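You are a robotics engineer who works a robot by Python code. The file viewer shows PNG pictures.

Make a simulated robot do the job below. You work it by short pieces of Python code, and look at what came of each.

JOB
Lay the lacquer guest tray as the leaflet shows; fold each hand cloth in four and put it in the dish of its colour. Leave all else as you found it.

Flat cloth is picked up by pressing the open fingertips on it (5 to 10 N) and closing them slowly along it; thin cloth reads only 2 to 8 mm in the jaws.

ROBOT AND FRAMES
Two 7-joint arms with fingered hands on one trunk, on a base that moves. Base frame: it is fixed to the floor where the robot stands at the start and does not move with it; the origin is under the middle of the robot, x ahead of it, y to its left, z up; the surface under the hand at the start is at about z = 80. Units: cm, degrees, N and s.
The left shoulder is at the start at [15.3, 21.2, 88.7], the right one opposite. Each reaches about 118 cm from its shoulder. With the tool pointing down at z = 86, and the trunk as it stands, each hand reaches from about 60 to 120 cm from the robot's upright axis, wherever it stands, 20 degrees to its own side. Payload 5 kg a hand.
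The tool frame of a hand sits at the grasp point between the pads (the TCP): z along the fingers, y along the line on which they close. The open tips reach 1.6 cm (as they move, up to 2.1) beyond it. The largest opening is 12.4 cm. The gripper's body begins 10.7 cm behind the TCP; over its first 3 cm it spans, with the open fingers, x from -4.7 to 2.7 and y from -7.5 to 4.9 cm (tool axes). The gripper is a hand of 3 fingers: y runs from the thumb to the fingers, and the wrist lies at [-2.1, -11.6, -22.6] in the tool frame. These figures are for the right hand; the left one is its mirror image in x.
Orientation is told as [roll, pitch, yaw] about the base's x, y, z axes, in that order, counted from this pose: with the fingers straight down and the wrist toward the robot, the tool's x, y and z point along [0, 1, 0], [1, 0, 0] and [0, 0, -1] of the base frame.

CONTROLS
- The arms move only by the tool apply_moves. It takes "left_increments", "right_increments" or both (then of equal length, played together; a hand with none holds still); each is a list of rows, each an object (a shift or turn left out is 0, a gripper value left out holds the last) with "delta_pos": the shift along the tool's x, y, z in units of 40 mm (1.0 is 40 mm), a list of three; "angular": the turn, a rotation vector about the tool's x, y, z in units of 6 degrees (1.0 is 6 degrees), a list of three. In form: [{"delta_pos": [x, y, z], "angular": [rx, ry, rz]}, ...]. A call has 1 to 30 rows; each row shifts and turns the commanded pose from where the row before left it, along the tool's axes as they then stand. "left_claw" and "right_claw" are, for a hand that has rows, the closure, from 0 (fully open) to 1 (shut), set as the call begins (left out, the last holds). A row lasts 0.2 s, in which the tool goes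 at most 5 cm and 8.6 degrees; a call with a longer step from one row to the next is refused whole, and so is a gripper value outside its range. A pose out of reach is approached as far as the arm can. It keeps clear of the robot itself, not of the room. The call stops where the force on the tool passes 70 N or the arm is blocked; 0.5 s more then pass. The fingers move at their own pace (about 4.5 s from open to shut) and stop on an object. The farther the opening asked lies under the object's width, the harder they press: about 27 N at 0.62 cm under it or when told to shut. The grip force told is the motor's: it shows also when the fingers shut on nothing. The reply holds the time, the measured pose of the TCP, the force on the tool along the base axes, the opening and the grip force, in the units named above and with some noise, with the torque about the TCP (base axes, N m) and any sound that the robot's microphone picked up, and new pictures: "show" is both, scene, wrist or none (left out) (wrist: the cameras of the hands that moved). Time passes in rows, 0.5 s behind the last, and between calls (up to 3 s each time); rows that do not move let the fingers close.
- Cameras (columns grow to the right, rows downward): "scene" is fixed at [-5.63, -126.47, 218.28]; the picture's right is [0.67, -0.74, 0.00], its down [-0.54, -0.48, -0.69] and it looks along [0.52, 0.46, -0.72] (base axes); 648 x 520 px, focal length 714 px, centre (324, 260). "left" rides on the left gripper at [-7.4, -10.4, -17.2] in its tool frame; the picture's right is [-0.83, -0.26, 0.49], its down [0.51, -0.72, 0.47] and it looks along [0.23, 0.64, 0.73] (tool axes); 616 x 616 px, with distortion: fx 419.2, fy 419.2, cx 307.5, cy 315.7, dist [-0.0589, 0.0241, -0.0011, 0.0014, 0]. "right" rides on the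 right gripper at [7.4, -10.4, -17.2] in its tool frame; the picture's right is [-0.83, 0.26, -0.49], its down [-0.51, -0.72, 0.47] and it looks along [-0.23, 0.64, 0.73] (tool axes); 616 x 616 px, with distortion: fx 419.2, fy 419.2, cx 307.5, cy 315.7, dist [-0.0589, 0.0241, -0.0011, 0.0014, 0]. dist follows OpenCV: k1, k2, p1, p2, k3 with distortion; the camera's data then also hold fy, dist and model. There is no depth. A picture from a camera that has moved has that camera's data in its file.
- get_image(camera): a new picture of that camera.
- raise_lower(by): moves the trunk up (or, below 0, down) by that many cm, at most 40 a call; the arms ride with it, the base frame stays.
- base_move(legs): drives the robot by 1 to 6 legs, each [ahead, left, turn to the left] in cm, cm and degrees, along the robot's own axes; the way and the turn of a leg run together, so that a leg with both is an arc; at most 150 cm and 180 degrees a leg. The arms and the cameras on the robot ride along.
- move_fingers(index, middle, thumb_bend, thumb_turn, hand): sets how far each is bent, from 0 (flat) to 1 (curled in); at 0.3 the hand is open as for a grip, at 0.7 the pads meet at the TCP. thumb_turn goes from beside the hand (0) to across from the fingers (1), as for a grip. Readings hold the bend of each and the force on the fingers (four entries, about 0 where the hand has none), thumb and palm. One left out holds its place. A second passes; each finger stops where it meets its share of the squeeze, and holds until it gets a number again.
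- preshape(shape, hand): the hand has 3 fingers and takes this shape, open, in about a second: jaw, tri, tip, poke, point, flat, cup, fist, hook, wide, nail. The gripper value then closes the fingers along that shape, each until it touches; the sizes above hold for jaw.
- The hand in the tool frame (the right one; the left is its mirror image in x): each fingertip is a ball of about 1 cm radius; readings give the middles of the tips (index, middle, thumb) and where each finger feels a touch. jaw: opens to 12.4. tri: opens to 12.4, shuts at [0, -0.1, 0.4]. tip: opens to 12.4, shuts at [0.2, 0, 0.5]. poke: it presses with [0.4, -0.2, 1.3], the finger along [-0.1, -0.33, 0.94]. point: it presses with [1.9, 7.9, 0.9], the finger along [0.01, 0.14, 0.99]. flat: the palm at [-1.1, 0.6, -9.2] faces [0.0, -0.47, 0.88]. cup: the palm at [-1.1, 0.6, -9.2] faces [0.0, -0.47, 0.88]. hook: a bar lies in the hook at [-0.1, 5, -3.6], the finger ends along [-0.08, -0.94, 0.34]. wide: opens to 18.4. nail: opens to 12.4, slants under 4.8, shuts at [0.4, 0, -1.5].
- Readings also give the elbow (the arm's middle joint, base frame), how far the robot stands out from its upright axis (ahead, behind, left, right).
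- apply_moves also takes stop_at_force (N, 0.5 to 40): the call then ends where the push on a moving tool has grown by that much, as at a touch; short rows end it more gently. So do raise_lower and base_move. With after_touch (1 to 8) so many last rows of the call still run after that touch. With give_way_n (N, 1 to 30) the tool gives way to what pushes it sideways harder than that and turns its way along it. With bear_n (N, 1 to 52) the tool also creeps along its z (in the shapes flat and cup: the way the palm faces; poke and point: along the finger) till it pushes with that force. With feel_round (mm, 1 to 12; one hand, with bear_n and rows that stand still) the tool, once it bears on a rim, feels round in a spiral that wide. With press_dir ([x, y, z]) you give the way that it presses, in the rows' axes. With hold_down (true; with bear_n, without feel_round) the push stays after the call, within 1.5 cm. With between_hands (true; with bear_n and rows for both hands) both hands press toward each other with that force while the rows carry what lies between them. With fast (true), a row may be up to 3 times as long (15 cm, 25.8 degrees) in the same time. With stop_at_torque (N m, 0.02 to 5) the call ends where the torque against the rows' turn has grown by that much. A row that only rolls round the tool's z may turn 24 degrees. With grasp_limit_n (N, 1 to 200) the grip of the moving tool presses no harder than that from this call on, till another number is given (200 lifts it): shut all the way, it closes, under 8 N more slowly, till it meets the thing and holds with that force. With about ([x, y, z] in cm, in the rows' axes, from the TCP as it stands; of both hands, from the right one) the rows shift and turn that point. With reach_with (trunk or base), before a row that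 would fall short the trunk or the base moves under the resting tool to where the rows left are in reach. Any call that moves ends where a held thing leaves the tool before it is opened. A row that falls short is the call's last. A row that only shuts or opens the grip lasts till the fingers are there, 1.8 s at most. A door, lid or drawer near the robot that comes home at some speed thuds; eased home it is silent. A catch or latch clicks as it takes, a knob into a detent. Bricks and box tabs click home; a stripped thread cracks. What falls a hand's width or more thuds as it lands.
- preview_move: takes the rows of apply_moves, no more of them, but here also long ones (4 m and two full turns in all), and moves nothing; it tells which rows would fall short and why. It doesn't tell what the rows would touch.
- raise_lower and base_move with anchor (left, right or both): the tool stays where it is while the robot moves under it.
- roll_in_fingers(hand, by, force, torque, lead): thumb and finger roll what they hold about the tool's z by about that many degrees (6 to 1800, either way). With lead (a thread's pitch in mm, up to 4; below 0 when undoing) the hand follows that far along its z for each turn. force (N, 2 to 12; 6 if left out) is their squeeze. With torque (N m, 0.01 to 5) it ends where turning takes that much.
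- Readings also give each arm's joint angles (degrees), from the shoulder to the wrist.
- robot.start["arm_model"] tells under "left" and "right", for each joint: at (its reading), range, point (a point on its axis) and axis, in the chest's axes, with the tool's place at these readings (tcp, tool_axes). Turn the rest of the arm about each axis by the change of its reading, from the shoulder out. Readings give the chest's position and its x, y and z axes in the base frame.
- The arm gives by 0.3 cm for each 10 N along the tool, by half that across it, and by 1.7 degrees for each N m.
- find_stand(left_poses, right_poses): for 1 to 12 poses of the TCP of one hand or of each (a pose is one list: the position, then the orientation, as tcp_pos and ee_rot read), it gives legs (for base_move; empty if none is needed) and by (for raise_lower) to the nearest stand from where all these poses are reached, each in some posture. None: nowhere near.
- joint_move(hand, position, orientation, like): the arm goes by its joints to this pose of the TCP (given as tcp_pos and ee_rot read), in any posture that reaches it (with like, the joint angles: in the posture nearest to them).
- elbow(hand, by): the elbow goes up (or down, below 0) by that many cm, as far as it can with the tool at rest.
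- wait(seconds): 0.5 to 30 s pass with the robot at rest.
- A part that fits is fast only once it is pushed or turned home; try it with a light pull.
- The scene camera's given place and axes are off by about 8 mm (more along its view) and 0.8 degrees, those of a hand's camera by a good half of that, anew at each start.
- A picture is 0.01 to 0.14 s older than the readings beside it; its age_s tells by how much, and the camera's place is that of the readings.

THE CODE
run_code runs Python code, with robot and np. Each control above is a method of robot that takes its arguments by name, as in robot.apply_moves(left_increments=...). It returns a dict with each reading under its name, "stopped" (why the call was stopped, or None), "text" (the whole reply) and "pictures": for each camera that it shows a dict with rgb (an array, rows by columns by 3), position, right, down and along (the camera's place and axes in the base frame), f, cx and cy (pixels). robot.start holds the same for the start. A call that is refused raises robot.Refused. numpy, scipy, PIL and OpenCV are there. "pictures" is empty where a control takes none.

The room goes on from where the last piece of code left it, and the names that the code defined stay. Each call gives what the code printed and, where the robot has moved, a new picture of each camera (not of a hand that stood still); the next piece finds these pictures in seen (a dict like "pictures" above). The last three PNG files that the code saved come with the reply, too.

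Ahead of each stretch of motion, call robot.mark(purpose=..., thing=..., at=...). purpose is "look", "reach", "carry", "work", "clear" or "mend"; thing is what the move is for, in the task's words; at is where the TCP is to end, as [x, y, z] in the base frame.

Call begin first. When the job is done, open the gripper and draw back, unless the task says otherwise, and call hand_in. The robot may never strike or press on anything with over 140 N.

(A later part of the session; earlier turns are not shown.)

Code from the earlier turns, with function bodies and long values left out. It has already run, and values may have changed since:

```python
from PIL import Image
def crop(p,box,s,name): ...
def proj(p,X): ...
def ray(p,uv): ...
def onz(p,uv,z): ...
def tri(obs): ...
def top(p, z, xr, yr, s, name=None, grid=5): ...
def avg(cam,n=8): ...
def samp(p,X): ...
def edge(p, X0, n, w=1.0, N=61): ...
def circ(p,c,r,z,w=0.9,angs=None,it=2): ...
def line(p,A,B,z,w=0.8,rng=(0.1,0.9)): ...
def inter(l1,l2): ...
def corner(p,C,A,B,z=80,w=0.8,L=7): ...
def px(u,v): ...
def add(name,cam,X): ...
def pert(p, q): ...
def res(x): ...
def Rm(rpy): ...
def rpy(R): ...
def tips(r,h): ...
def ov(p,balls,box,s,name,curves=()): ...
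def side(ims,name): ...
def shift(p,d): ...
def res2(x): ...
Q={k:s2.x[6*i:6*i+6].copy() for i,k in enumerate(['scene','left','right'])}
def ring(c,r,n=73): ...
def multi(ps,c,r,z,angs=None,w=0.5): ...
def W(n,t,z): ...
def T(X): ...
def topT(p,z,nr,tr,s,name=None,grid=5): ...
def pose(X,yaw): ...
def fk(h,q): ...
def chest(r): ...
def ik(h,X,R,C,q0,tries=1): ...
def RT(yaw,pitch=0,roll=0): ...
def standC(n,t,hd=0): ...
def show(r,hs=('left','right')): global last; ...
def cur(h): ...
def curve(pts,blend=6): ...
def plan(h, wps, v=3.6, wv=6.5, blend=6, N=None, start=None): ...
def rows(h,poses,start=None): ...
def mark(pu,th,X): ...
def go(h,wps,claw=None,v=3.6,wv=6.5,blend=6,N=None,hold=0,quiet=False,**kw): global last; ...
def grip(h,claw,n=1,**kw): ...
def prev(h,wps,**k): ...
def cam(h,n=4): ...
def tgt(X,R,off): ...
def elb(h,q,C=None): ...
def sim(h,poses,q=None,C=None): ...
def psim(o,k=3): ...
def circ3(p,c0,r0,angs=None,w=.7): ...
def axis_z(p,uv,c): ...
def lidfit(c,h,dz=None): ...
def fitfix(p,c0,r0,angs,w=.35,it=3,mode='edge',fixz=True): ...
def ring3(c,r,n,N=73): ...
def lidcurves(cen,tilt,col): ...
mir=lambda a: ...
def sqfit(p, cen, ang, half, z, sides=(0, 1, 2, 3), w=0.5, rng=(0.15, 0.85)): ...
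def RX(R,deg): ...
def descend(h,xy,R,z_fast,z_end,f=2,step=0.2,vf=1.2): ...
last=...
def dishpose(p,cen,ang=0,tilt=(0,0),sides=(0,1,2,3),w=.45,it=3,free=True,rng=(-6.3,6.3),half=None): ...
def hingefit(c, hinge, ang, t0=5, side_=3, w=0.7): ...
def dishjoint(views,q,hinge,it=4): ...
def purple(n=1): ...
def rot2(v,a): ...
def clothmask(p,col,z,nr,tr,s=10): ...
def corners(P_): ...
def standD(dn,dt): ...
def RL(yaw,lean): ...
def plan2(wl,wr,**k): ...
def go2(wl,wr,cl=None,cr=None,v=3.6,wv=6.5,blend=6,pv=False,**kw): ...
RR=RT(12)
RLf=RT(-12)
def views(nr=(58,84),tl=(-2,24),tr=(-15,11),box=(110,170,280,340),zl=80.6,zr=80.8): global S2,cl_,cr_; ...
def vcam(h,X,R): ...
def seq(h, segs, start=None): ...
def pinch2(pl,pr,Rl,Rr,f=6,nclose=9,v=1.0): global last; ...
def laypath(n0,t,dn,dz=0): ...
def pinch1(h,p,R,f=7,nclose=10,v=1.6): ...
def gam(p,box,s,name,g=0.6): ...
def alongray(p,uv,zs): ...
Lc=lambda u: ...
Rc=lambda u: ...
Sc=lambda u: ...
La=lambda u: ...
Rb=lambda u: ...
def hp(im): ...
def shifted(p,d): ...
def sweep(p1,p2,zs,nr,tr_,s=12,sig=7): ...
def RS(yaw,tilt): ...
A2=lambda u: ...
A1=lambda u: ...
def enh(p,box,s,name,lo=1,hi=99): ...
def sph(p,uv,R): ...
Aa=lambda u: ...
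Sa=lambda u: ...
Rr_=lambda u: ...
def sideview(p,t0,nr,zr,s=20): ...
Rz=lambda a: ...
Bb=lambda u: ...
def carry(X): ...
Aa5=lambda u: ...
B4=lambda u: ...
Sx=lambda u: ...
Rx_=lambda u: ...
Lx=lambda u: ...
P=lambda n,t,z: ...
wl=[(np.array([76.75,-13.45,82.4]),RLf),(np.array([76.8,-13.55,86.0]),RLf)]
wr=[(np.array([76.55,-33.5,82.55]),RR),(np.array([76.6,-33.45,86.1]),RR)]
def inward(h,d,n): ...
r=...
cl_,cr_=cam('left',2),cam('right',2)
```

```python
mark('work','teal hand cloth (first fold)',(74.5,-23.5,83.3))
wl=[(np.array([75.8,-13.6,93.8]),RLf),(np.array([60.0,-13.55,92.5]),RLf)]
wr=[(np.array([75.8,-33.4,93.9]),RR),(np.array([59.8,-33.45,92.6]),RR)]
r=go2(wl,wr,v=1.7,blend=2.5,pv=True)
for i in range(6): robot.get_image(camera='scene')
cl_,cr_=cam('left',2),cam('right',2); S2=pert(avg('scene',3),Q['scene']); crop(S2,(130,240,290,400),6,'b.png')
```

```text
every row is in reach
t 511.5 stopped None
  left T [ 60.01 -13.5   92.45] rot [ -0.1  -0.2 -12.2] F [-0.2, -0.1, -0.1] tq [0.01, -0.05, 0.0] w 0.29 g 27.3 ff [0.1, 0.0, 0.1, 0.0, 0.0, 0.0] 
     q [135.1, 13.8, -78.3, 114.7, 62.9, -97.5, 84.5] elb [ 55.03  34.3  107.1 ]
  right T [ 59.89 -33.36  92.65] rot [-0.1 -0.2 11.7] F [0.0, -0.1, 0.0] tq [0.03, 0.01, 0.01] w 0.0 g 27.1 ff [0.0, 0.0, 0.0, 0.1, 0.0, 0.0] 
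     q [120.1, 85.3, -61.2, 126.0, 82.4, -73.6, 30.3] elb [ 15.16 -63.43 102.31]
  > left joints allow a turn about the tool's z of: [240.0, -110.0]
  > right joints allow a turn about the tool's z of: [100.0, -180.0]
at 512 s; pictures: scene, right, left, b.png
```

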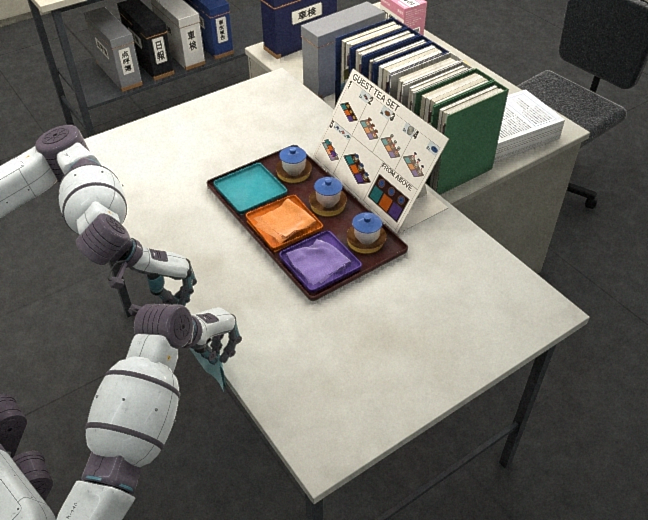

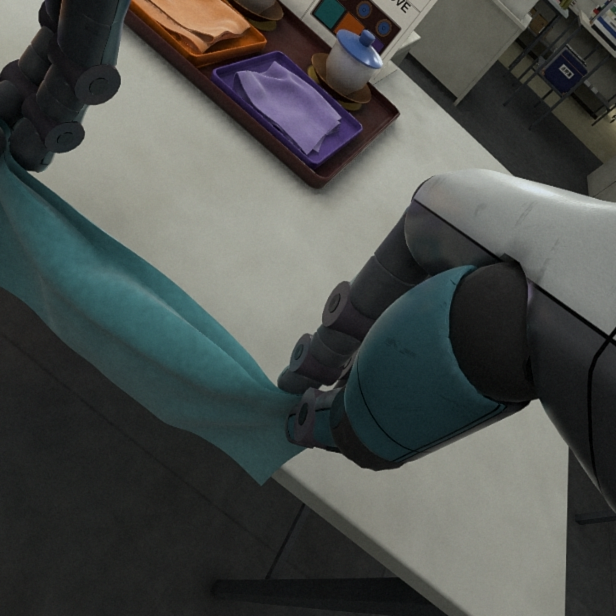

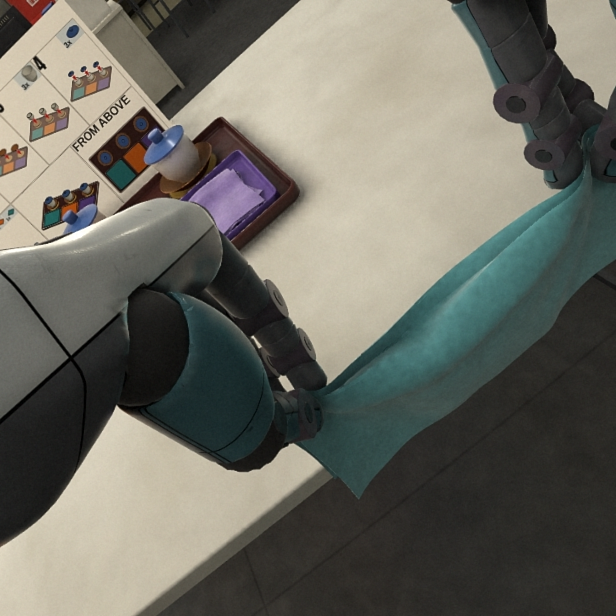

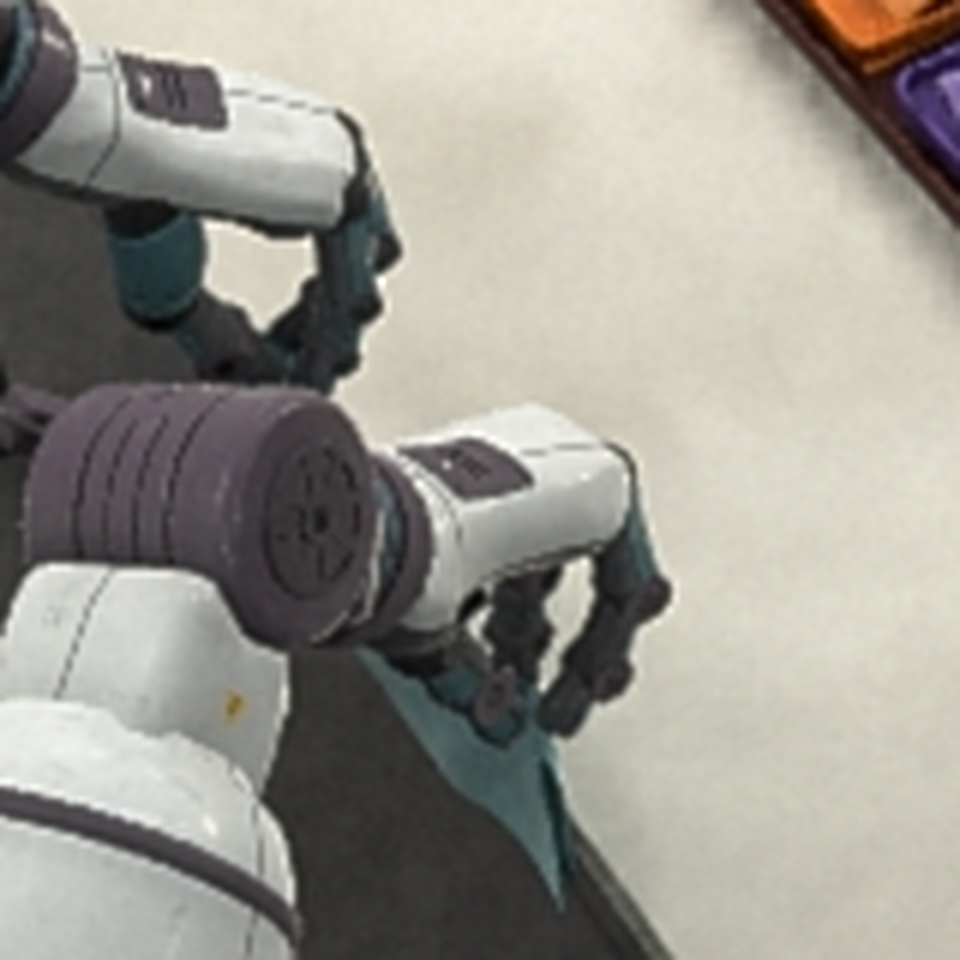

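```python
pth=((59.6,88.7,0),(65.8,87.8,-4),(71.0,85.4,-10),(75.0,83.3,-14))
wl=[(np.array([n,-13.5,z]),RL(-12,l)) for n,z,l in pth]
wr=[(np.array([n-0.3,-33.45,z+0.1]),RL(12,l)) for n,z,l in pth]
r=go2(wl,wr,v=1.25,blend=1.5,pv=True)
cl_,cr_=cam('left',2),cam('right',2)
side([Image.fromarray(topT(cl_,80.1,(58,84),(-38,-8),22,grid=2)),Image.fromarray(topT(cr_,80.4,(58,84),(-40,-10),22,grid=2))],'a.png')
```

```text
every row is in reach
t 516.4 stopped None
  left T [ 75.01 -13.48  83.21] rot [ -3.   13.7 -12.2] F [0.0, -0.2, -0.1] tq [0.03, -0.01, 0.0] w 0.29 g 27.0 ff [0.0, 0.0, 0.0, 0.1, 0.0, 0.1] 
     q [128.0, 11.5, -80.6, 87.3, 68.3, -86.1, 63.8] elb [ 55.54  32.35 101.02]
  right T [ 74.64 -33.47  83.3 ] rot [ 2.9 13.7 12.4] F [0.0, -0.2, 0.1] tq [0.02, 0.01, 0.01] w 0.0 g 27.4 ff [0.0, 0.0, 0.1, 0.1, 0.0, 0.1] 
     q [118.8, 64.9, -68.5, 98.3, 81.5, -79.5, 20.9] elb [ 31.11 -57.92  98.6 ]
  > left joints allow a turn about the tool's z of: [140.0, -110.0]
  > right joints allow a turn about the tool's z of: [160.0, -140.0]
at 517 s; pictures: scene, right, left, a.png
```

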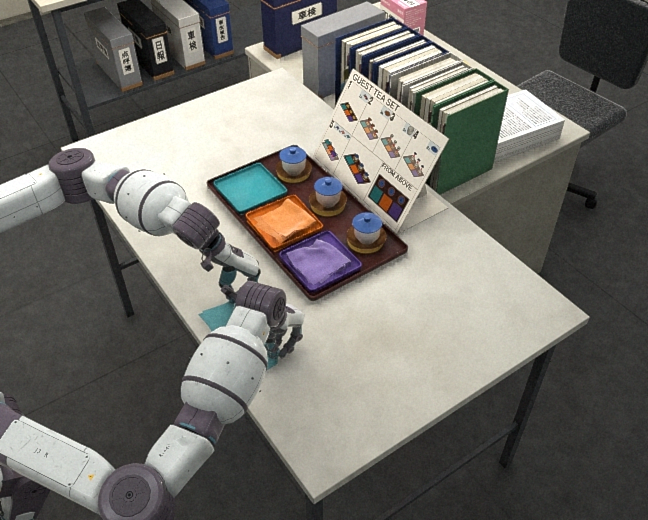

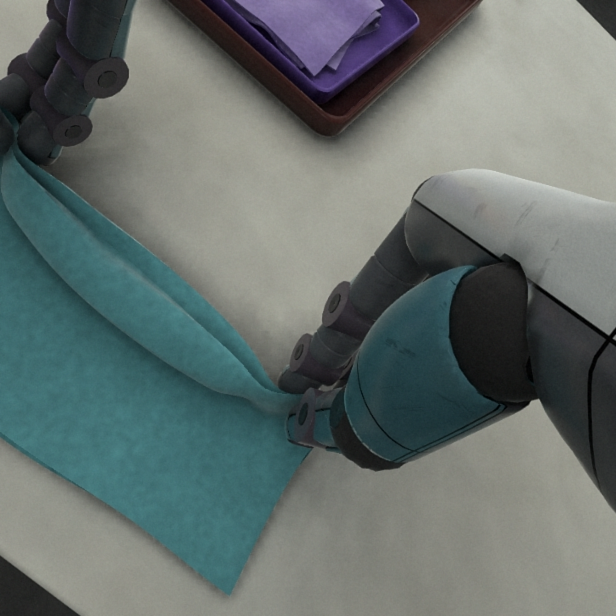

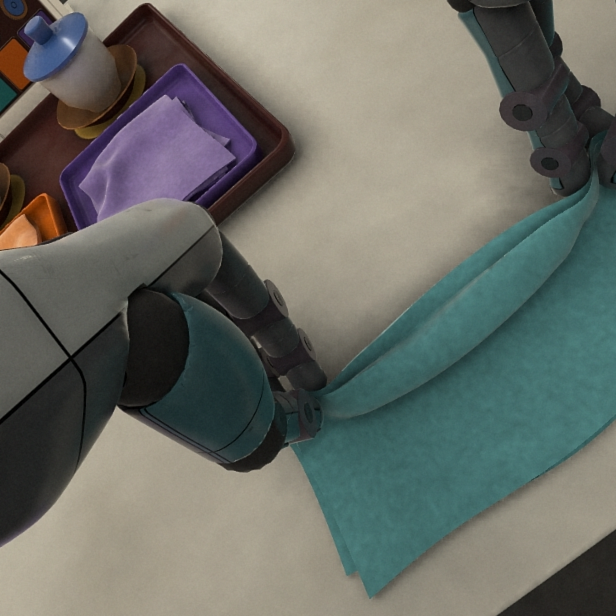

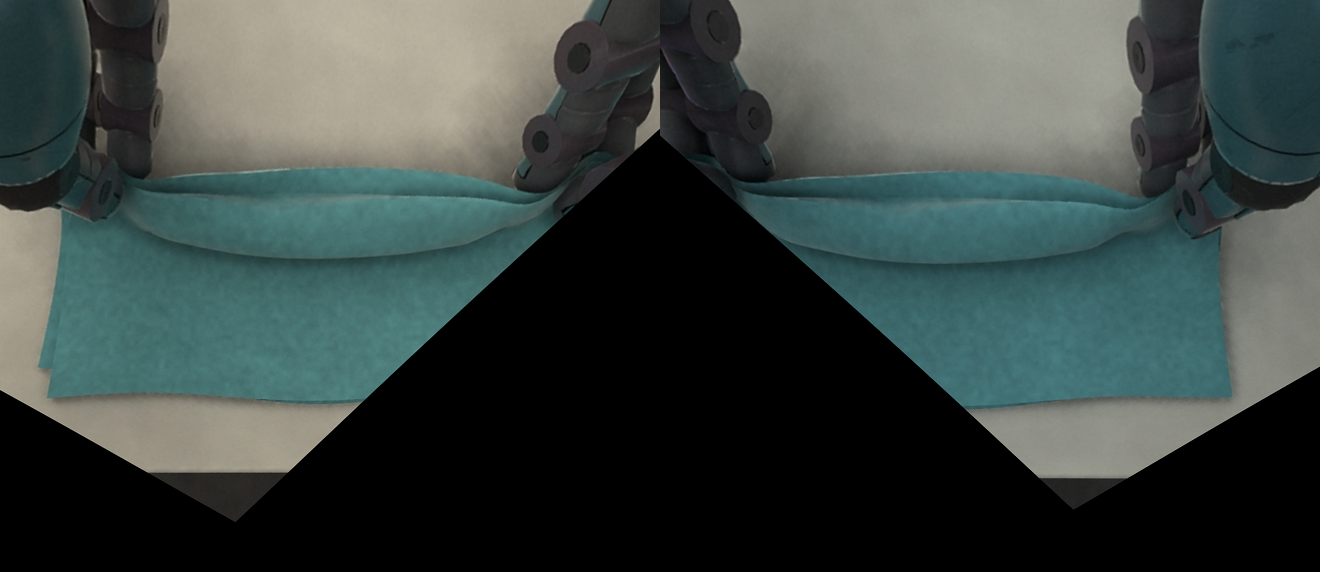

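```python
import inspect
print(cur('left'),cur('right'))
```

```text
(array([ 75.01, -13.48,  83.21]), array([[ 0.44,  0.87, -0.23],
       [ 0.9 , -0.44,  0.06],
       [-0.05, -0.24, -0.97]])) (array([ 74.64, -33.47,  83.3 ]), array([[ 0.05,  0.97, -0.23],
       [ 1.  , -0.04,  0.06],
       [ 0.05, -0.24, -0.97]]))
at 517 s; pictures: none, as the robot has not moved
```

```python
cs_=pert(avg('scene',4),Q['scene']); cl_=cam('left',3); cr_=cam('right',3)
topT(cs_,80.3,(60,90),(-45,0),18,'a.png',5)
gam(cl_,(0,0,616,616),1.4,'b.png'); gam(cr_,(0,0,616,616),1.4,'c.png')
```

```text
at 517 s; pictures: a.png, b.png, c.png
```

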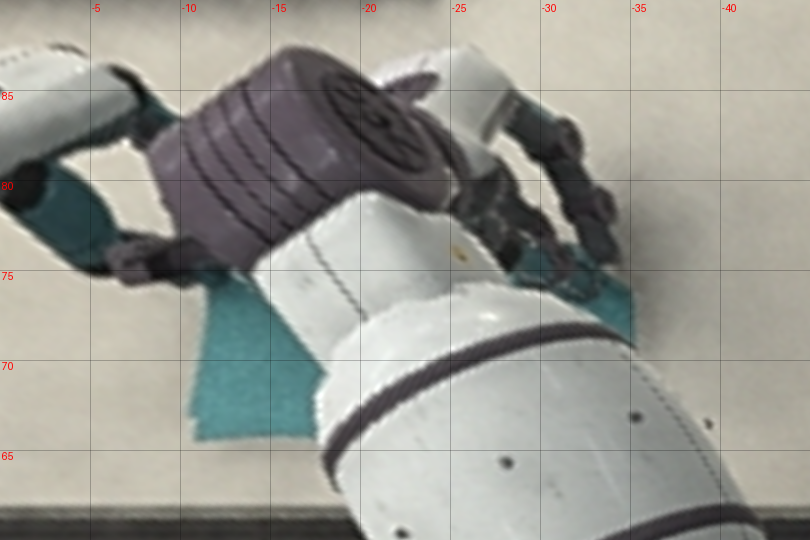

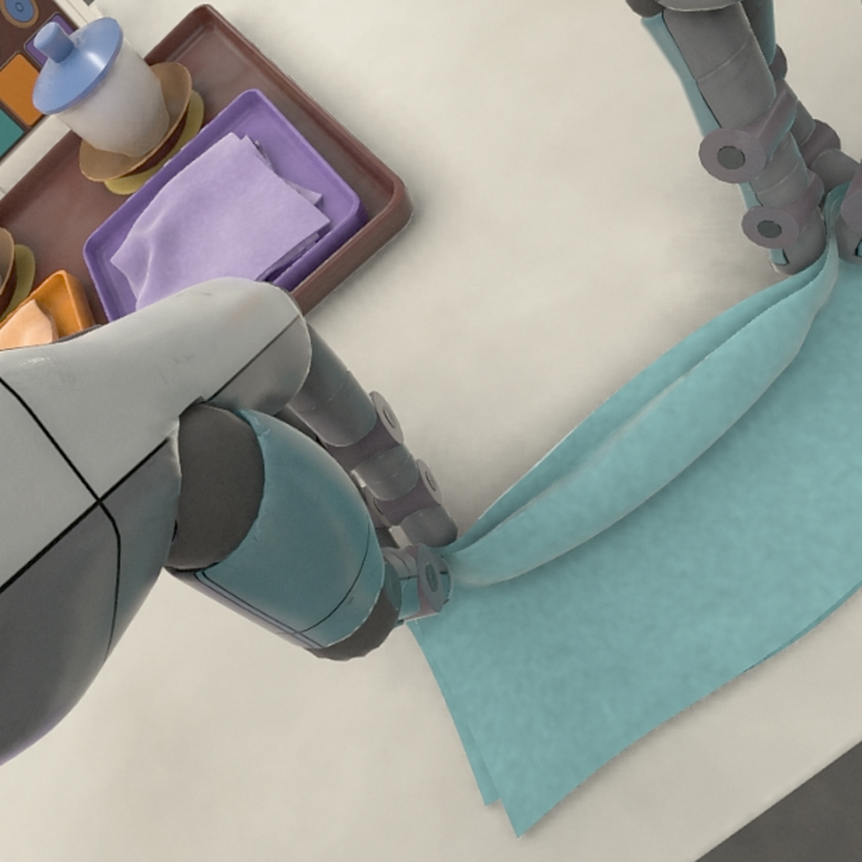

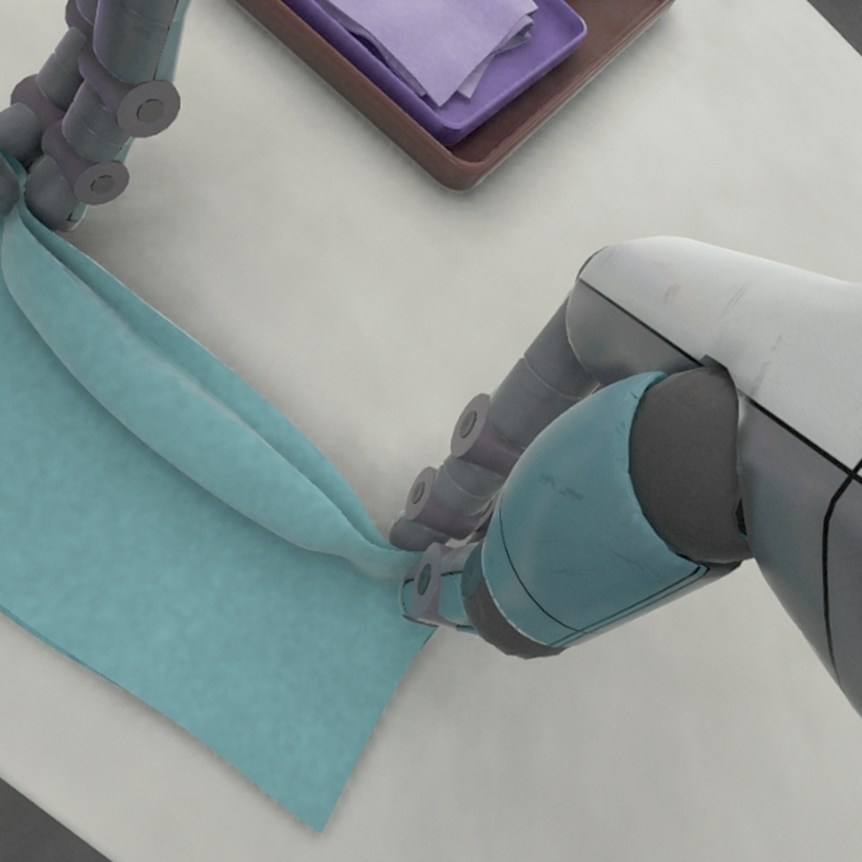

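```python
mark('clear','teal hand cloth',(82.0,-33.5,86.5))
dn=[0,0.1,.35,.35,.35,.35,.4,.4,.45,.5,.6,.6,.6,.6,.6,.5,.3,.1]
dz=[0,0,0,0,0,0,0,0,0,0,0.03,0.05,0.1,0.25,0.5,0.8,0.9,0.6]
def rel(h):
    p,R=cur(h); out=[]
    for a,b in zip(np.cumsum(dn),np.cumsum(dz)): out.append((p+np.array([a,0,b]),R))
    return rows(h,out)
print(sum(dn),sum(dz))
r=robot.apply_moves(left_increments=rel('left'),right_increments=rel('right'),left_claw=0.6,right_claw=0.6); show(r)
cs_=pert(avg('scene',3),Q['scene']); cl_=cam('left',3); cr_=cam('right',3)
gam(cl_,(0,0,616,616),1.4,'b.png'); gam(cr_,(0,0,616,616),1.4,'c.png')
```

```text
7.1499999999999995 3.23
t 521.7 stopped None
  left T [ 82.13 -13.57  86.48] rot [ -3.   13.8 -12.3] F [-0.1, -0.1, -0.2] tq [0.03, -0.03, 0.01] w 5.15 g 0.0 ff [0.1, 0.1, 0.0, 0.1, 0.0, 0.0] 
     q [130.1, 7.4, -78.9, 73.1, 70.2, -84.8, 53.8] elb [ 55.92  28.94 102.89]
  right T [ 81.78 -33.44  86.53] rot [ 3.  13.8 12.5] F [0.1, -0.3, 0.3] tq [0.02, 0.03, 0.03] w 4.96 g 0.0 ff [0.0, 0.1, 0.0, 0.1, 0.0, 0.1] 
     q [122.8, 56.4, -68.4, 84.8, 81.3, -82.3, 15.5] elb [ 37.16 -54.07  99.59]
  > left joints allow a turn about the tool's z of: [100.0, -90.0]
  > right joints allow a turn about the tool's z of: [140.0, -90.0]
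at 522 s; pictures: scene, right, left, b.png, c.png
```

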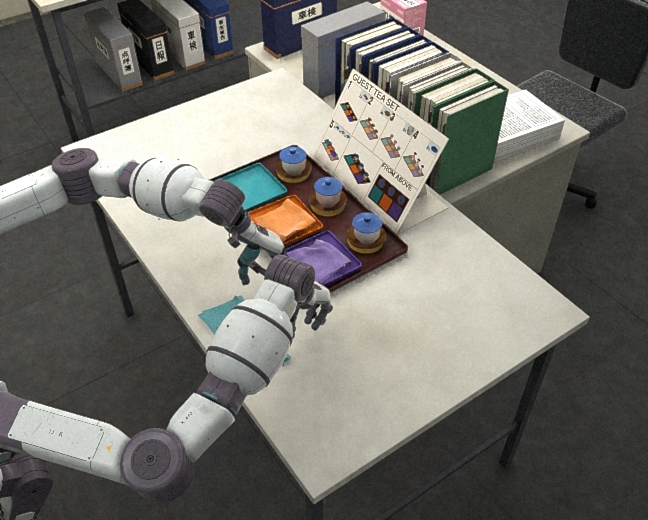

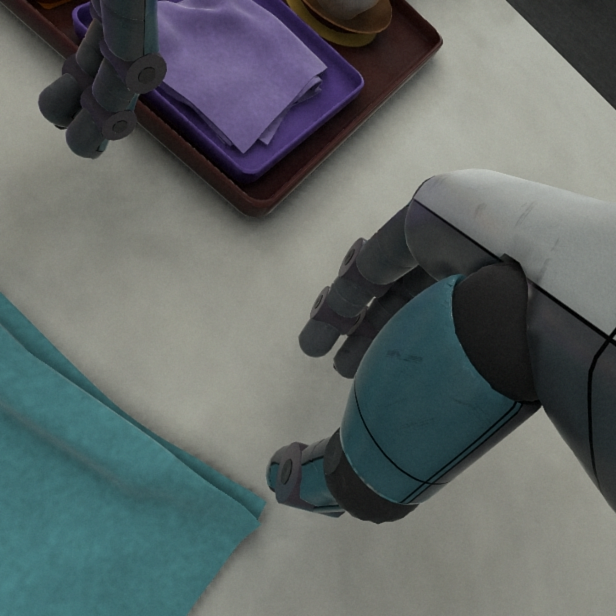

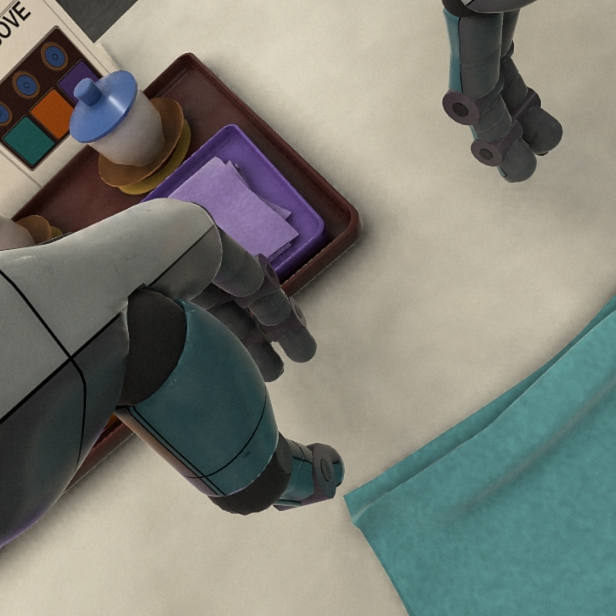

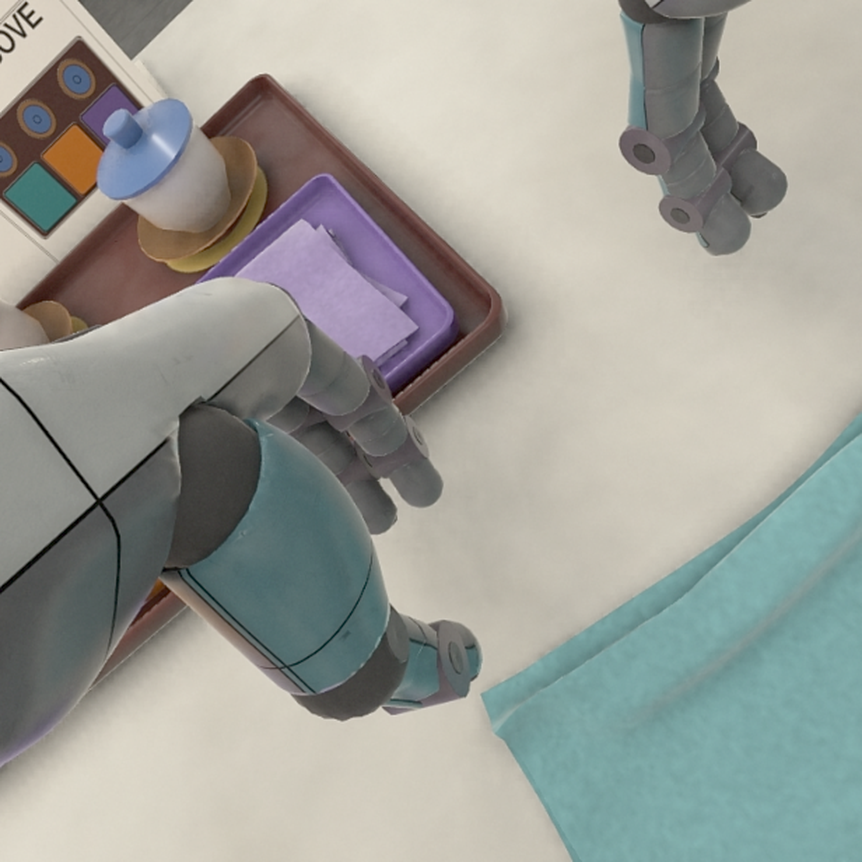

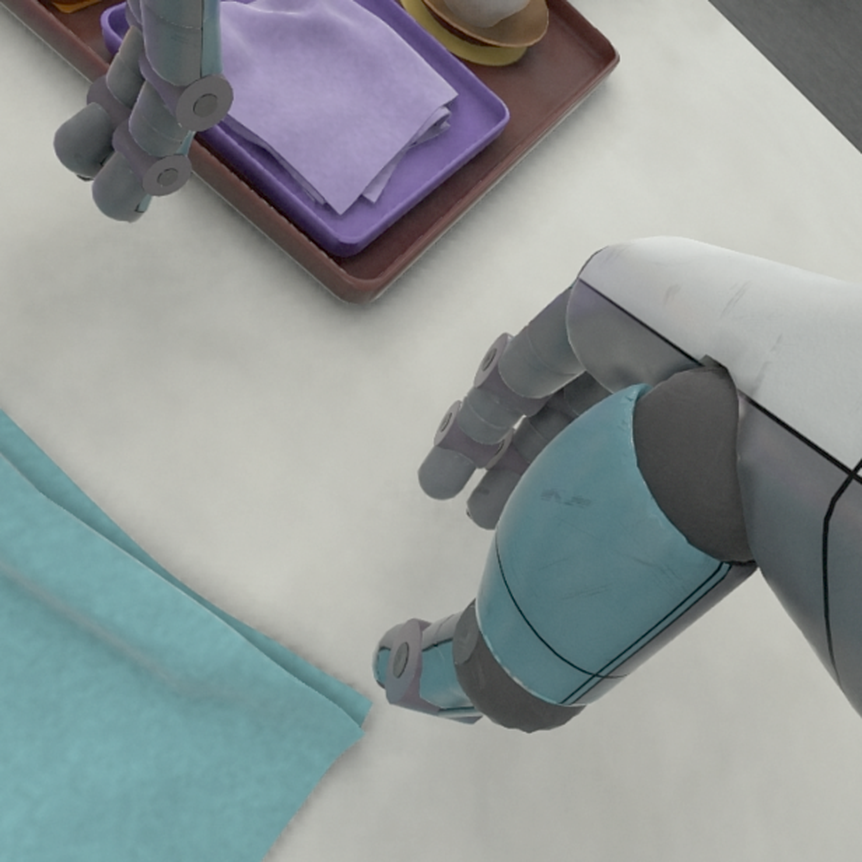

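```python
topT(cl_,80.5,(62,86),(-40,-5),26,'a.png',2)
topT(cr_,80.5,(62,86),(-40,-5),26,'b.png',2)
topT(cs_,80.3,(62,86),(-40,-5),26,'c.png',2)
```

```text
at 522 s; pictures: a.png, b.png, c.png
```

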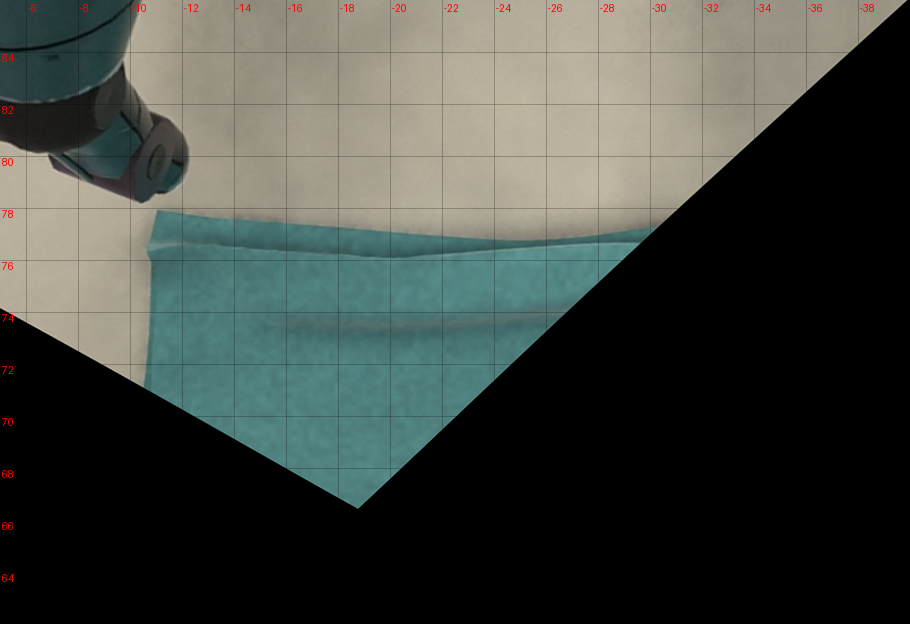

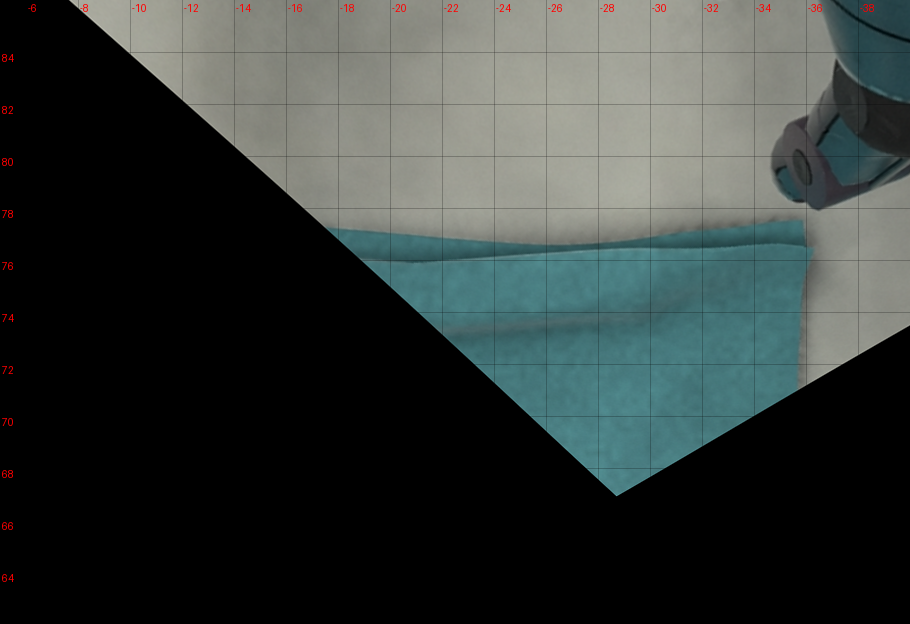

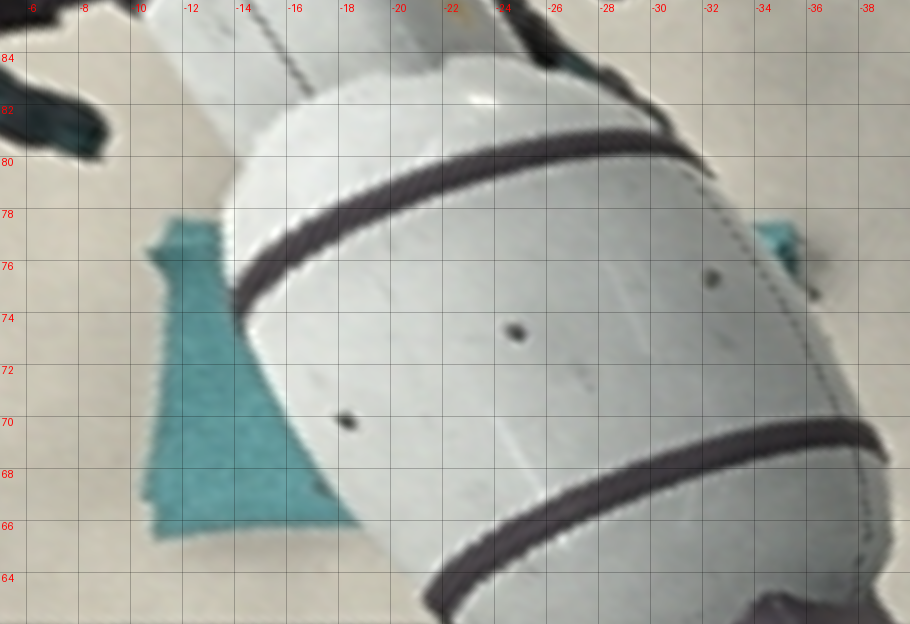

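```python
import time
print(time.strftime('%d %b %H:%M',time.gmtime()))
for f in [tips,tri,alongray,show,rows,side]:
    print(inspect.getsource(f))
cl_=cam('left',6); cr_=cam('right',6)
gam(cl_,(320,420,500,600),5,'a.png',0.55); gam(cr_,(120,400,300,580),5,'b.png',0.55)
print(tips('left'),tips('right'))
print(T(cl_['position']),T(cr_['position']))
```

```text
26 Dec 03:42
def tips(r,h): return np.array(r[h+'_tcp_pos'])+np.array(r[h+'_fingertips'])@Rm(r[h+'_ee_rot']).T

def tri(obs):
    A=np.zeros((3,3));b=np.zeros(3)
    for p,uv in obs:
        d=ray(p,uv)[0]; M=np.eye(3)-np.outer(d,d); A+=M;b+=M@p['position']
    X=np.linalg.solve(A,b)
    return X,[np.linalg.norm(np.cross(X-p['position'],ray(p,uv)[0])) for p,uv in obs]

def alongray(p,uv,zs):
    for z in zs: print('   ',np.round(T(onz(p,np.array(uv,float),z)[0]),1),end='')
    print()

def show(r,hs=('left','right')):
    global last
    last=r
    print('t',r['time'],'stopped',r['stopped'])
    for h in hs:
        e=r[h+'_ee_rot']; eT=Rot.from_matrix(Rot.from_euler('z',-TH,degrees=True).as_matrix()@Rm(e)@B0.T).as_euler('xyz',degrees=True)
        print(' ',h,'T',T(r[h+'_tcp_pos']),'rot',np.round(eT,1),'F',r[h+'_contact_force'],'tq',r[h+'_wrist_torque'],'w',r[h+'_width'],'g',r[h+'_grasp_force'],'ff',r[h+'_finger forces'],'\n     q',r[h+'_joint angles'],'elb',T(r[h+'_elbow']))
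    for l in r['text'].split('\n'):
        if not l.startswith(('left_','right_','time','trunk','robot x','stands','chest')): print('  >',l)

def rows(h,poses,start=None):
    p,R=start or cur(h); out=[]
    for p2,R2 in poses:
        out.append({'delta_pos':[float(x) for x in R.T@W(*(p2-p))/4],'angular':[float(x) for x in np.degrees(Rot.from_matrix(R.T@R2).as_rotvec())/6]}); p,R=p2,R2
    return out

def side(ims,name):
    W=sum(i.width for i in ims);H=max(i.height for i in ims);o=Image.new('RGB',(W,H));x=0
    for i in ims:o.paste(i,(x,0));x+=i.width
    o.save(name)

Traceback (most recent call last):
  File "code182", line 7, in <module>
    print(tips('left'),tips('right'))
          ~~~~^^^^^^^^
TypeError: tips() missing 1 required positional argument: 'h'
at 522 s; pictures: a.png, b.png
```

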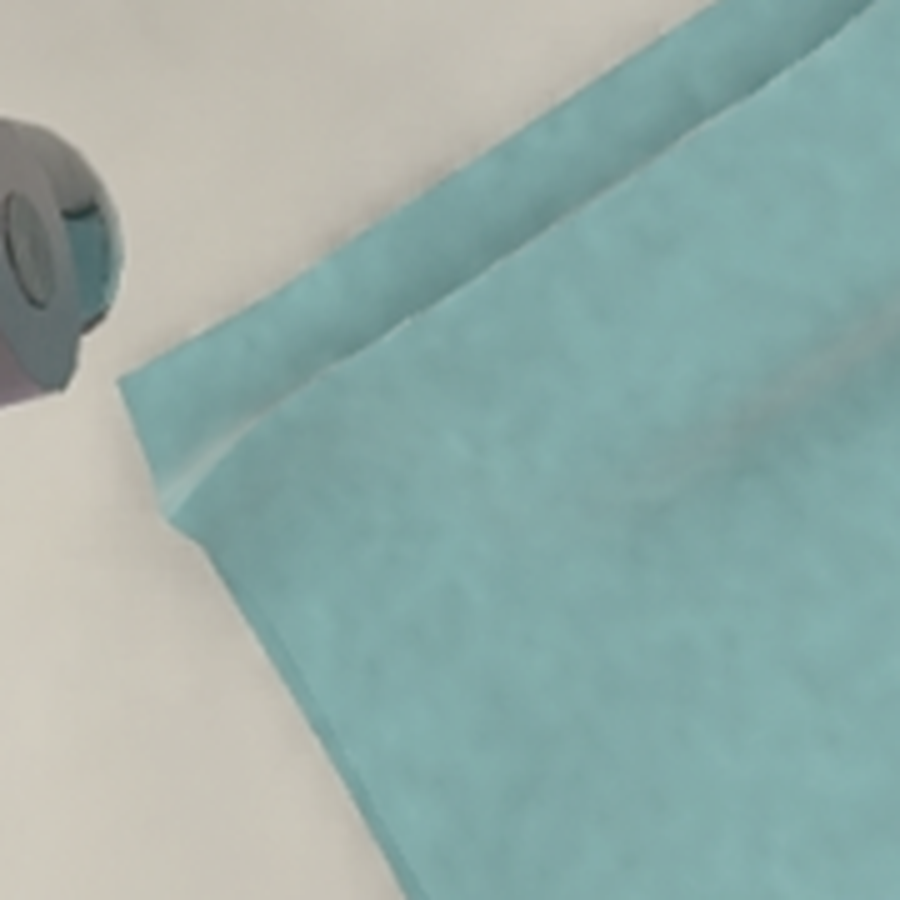

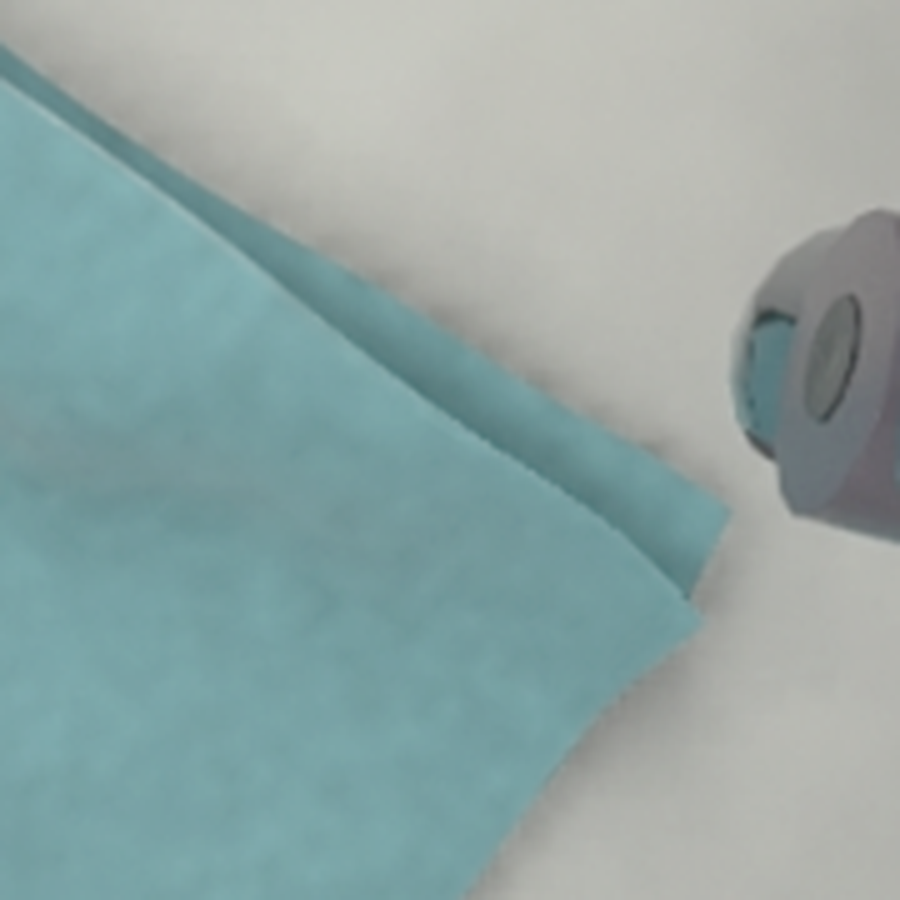

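```python
cs_=pert(avg('scene',10),Q['scene'])
print(T(cl_['position']),T(cr_['position']),T(cs_['position']))
gam(cs_,(190,280,310,380),8,'a.png',0.7)
for nm,p,uv in [('L far corner',cl_,(320+118/5,420+381/5)),('L ridge end',cl_,(320+167/5,420+517/5)),('R far corner',cr_,(120+730/5,400+512/5)),('R ridge end',cr_,(120+705/5,400+622/5))]:
    print(nm); alongray(p,uv,[80.2,80.6,81,81.5,82,82.5])
# stereo in the overlap: compare both hand views at several heights
ims=[]
for z in (80.5,81.5,82.5):
    a=topT(cl_,z,(70,80),(-31,-16),28,None,2); b=topT(cr_,z,(70,80),(-31,-16),28,None,2)
    ims.append((a,b))
print(type(ims[0][0]))
```

```text
[ 74.62 -18.56 106.29] [ 74.97 -28.9  105.03] [  26.31 -124.07  219.16]
L far corner
    [ 77.9 -11.   80.2]    [ 77.9 -11.1  80.6]    [ 77.8 -11.2  81. ]    [ 77.8 -11.3  81.5]    [ 77.7 -11.5  82. ]    [ 77.6 -11.6  82.5]
L ridge end
    [ 76.4 -10.6  80.2]    [ 76.3 -10.7  80.6]    [ 76.3 -10.8  81. ]    [ 76.3 -11.   81.5]    [ 76.3 -11.1  82. ]    [ 76.2 -11.3  82.5]
R far corner
    [ 77.6 -36.   80.2]    [ 77.5 -35.8  80.6]    [ 77.5 -35.7  81. ]    [ 77.4 -35.6  81.5]    [ 77.4 -35.4  82. ]    [ 77.3 -35.3  82.5]
R ridge end
    [ 76.5 -36.4  80.2]    [ 76.4 -36.3  80.6]    [ 76.4 -36.2  81. ]    [ 76.4 -36.   81.5]    [ 76.4 -35.9  82. ]    [ 76.3 -35.7  82.5]
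<class 'numpy.ndarray'>
at 522 s; pictures: a.png
```

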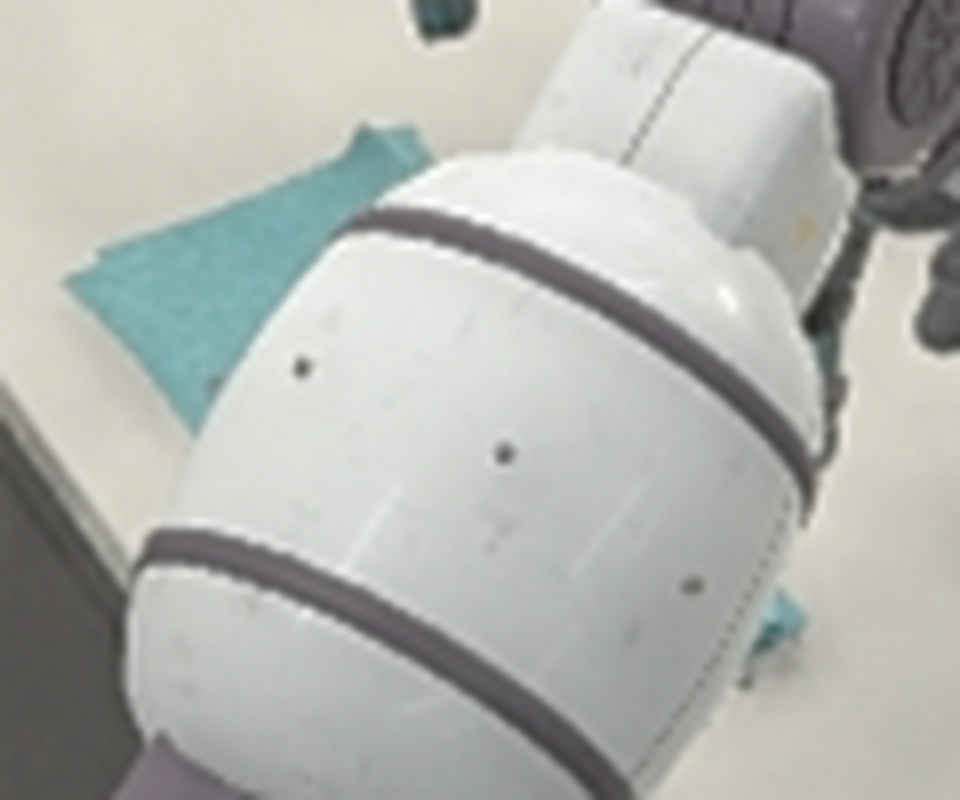

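```python
import cv2
cl_=cam('left',16); cr_=cam('right',16)
S=20; nr=(66,82); tr=(-29,-17)
def hp(p,z,dn=0):
    a=topT(p,z,(nr[0]+dn,nr[1]+dn),tr,S,None,1000).astype(np.float32)
    m=(a.sum(2)>0).astype(np.uint8); g=np.log(a[...,1]+1)
    m=cv2.erode(m,np.ones((21,21),np.uint8))
    h=cv2.GaussianBlur(g,(0,0),1.2)-cv2.GaussianBlur(g,(0,0),5)
    h=h-cv2.blur(h,(41,1))
    return h*m,m
zs=np.arange(78,86,0.1)
best=None
for dn in (-0.3,-0.2,-0.15,-0.1,-0.05,0,0.05,0.1,0.2):
    V=[]
    for z in zs:
        a,ma=hp(cl_,z); b,mb=hp(cr_,z,dn); m=(ma*mb).astype(np.float32)
        k=lambda x: np.convolve((x*m).sum(1),np.ones(9),'same')
        V.append(k(a*b)/np.sqrt(k(a*a)*k(b*b)+1e-12))
    V=np.array(V); sc=V.max(0)[100:260].mean(); print(dn,round(float(sc),3))
    if best is None or sc>best[0]: best=(sc,dn,V)
V=best[2]
for i in range(5,V.shape[1],8): print(round(nr[1]-i/S,1),round(zs[V[:,i].argmax()],1),round(float(V[:,i].max()),2))
Image.fromarray(np.clip(V[::-1,::-1]*300,0,255).astype(np.uint8)).resize((V.shape[1]*3,V.shape[0]*6)).save('a.png')
```

```text
-0.3 0.439
-0.2 0.436
-0.15 0.421
-0.1 0.403
-0.05 0.406
0 0.404
0.05 0.408
0.1 0.404
0.2 0.406
81.8 82.0 0.18
81.3 84.4 0.34
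81.0 84.8 0.42
80.5 84.0 0.21
80.2 78.0 0.2
79.8 85.1 0.31
79.3 81.7 0.28
79.0 82.5 0.17
78.5 85.4 0.3
78.2 84.2 0.18
77.8 79.6 0.13
77.3 82.7 0.11
77.0 80.6 0.37
76.5 78.6 0.29
76.2 78.6 0.39
75.8 81.6 0.09
75.3 78.7 0.08
75.0 79.1 0.09
74.5 85.9 0.37
74.2 85.9 0.94
73.8 85.0 1.0
73.3 83.8 1.0
73.0 82.6 1.0
72.5 81.4 1.0
72.2 80.2 1.0
71.8 79.0 1.0
71.3 78.0 0.0
71.0 78.0 0.0
70.5 78.0 0.0
70.2 78.0 0.0
69.8 78.0 0.0
69.3 78.0 0.0
69.0 78.0 0.0
68.5 78.0 0.0
68.2 78.0 0.0
67.8 78.0 0.0
67.3 78.0 0.0
67.0 78.0 0.0
66.5 78.0 0.0
66.2 78.0 0.0
at 522 s; pictures: a.png
```

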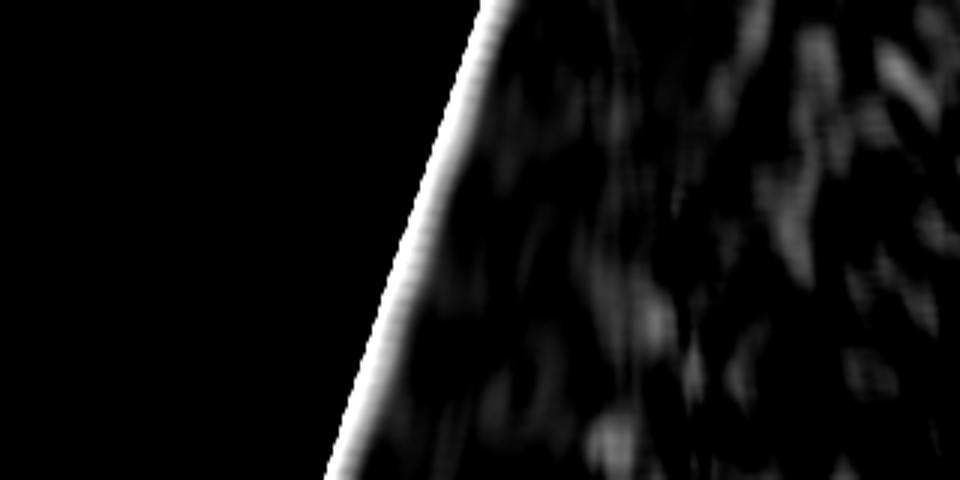

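```python
S=30; nr=(68,80); tr=(-32,-15)
def hp(p,z,dn=0):
    a=topT(p,z,(nr[0]+dn,nr[1]+dn),tr,S,None,1000).astype(np.float32)
    m=cv2.erode(((a[...,1]>a[...,0]*1.25)&(a.sum(2)>60)).astype(np.uint8),np.ones((7,7),np.uint8)).astype(np.float32); g=np.log(a.sum(2)+1)
    nb=lambda s:cv2.GaussianBlur(g*m,(0,0),s)/(cv2.GaussianBlur(m,(0,0),s)+1e-6)
    h=(nb(1.5)-nb(7))*m
    return h,m
a,_=hp(cl_,81.5); b,_=hp(cr_,81.5)
im=np.vstack([a,b]); Image.fromarray(np.clip(128+im*2500,0,255).astype(np.uint8)).resize((im.shape[1]*2,im.shape[0]*2)).save('a.png')
```

```text
at 522 s; pictures: a.png
```

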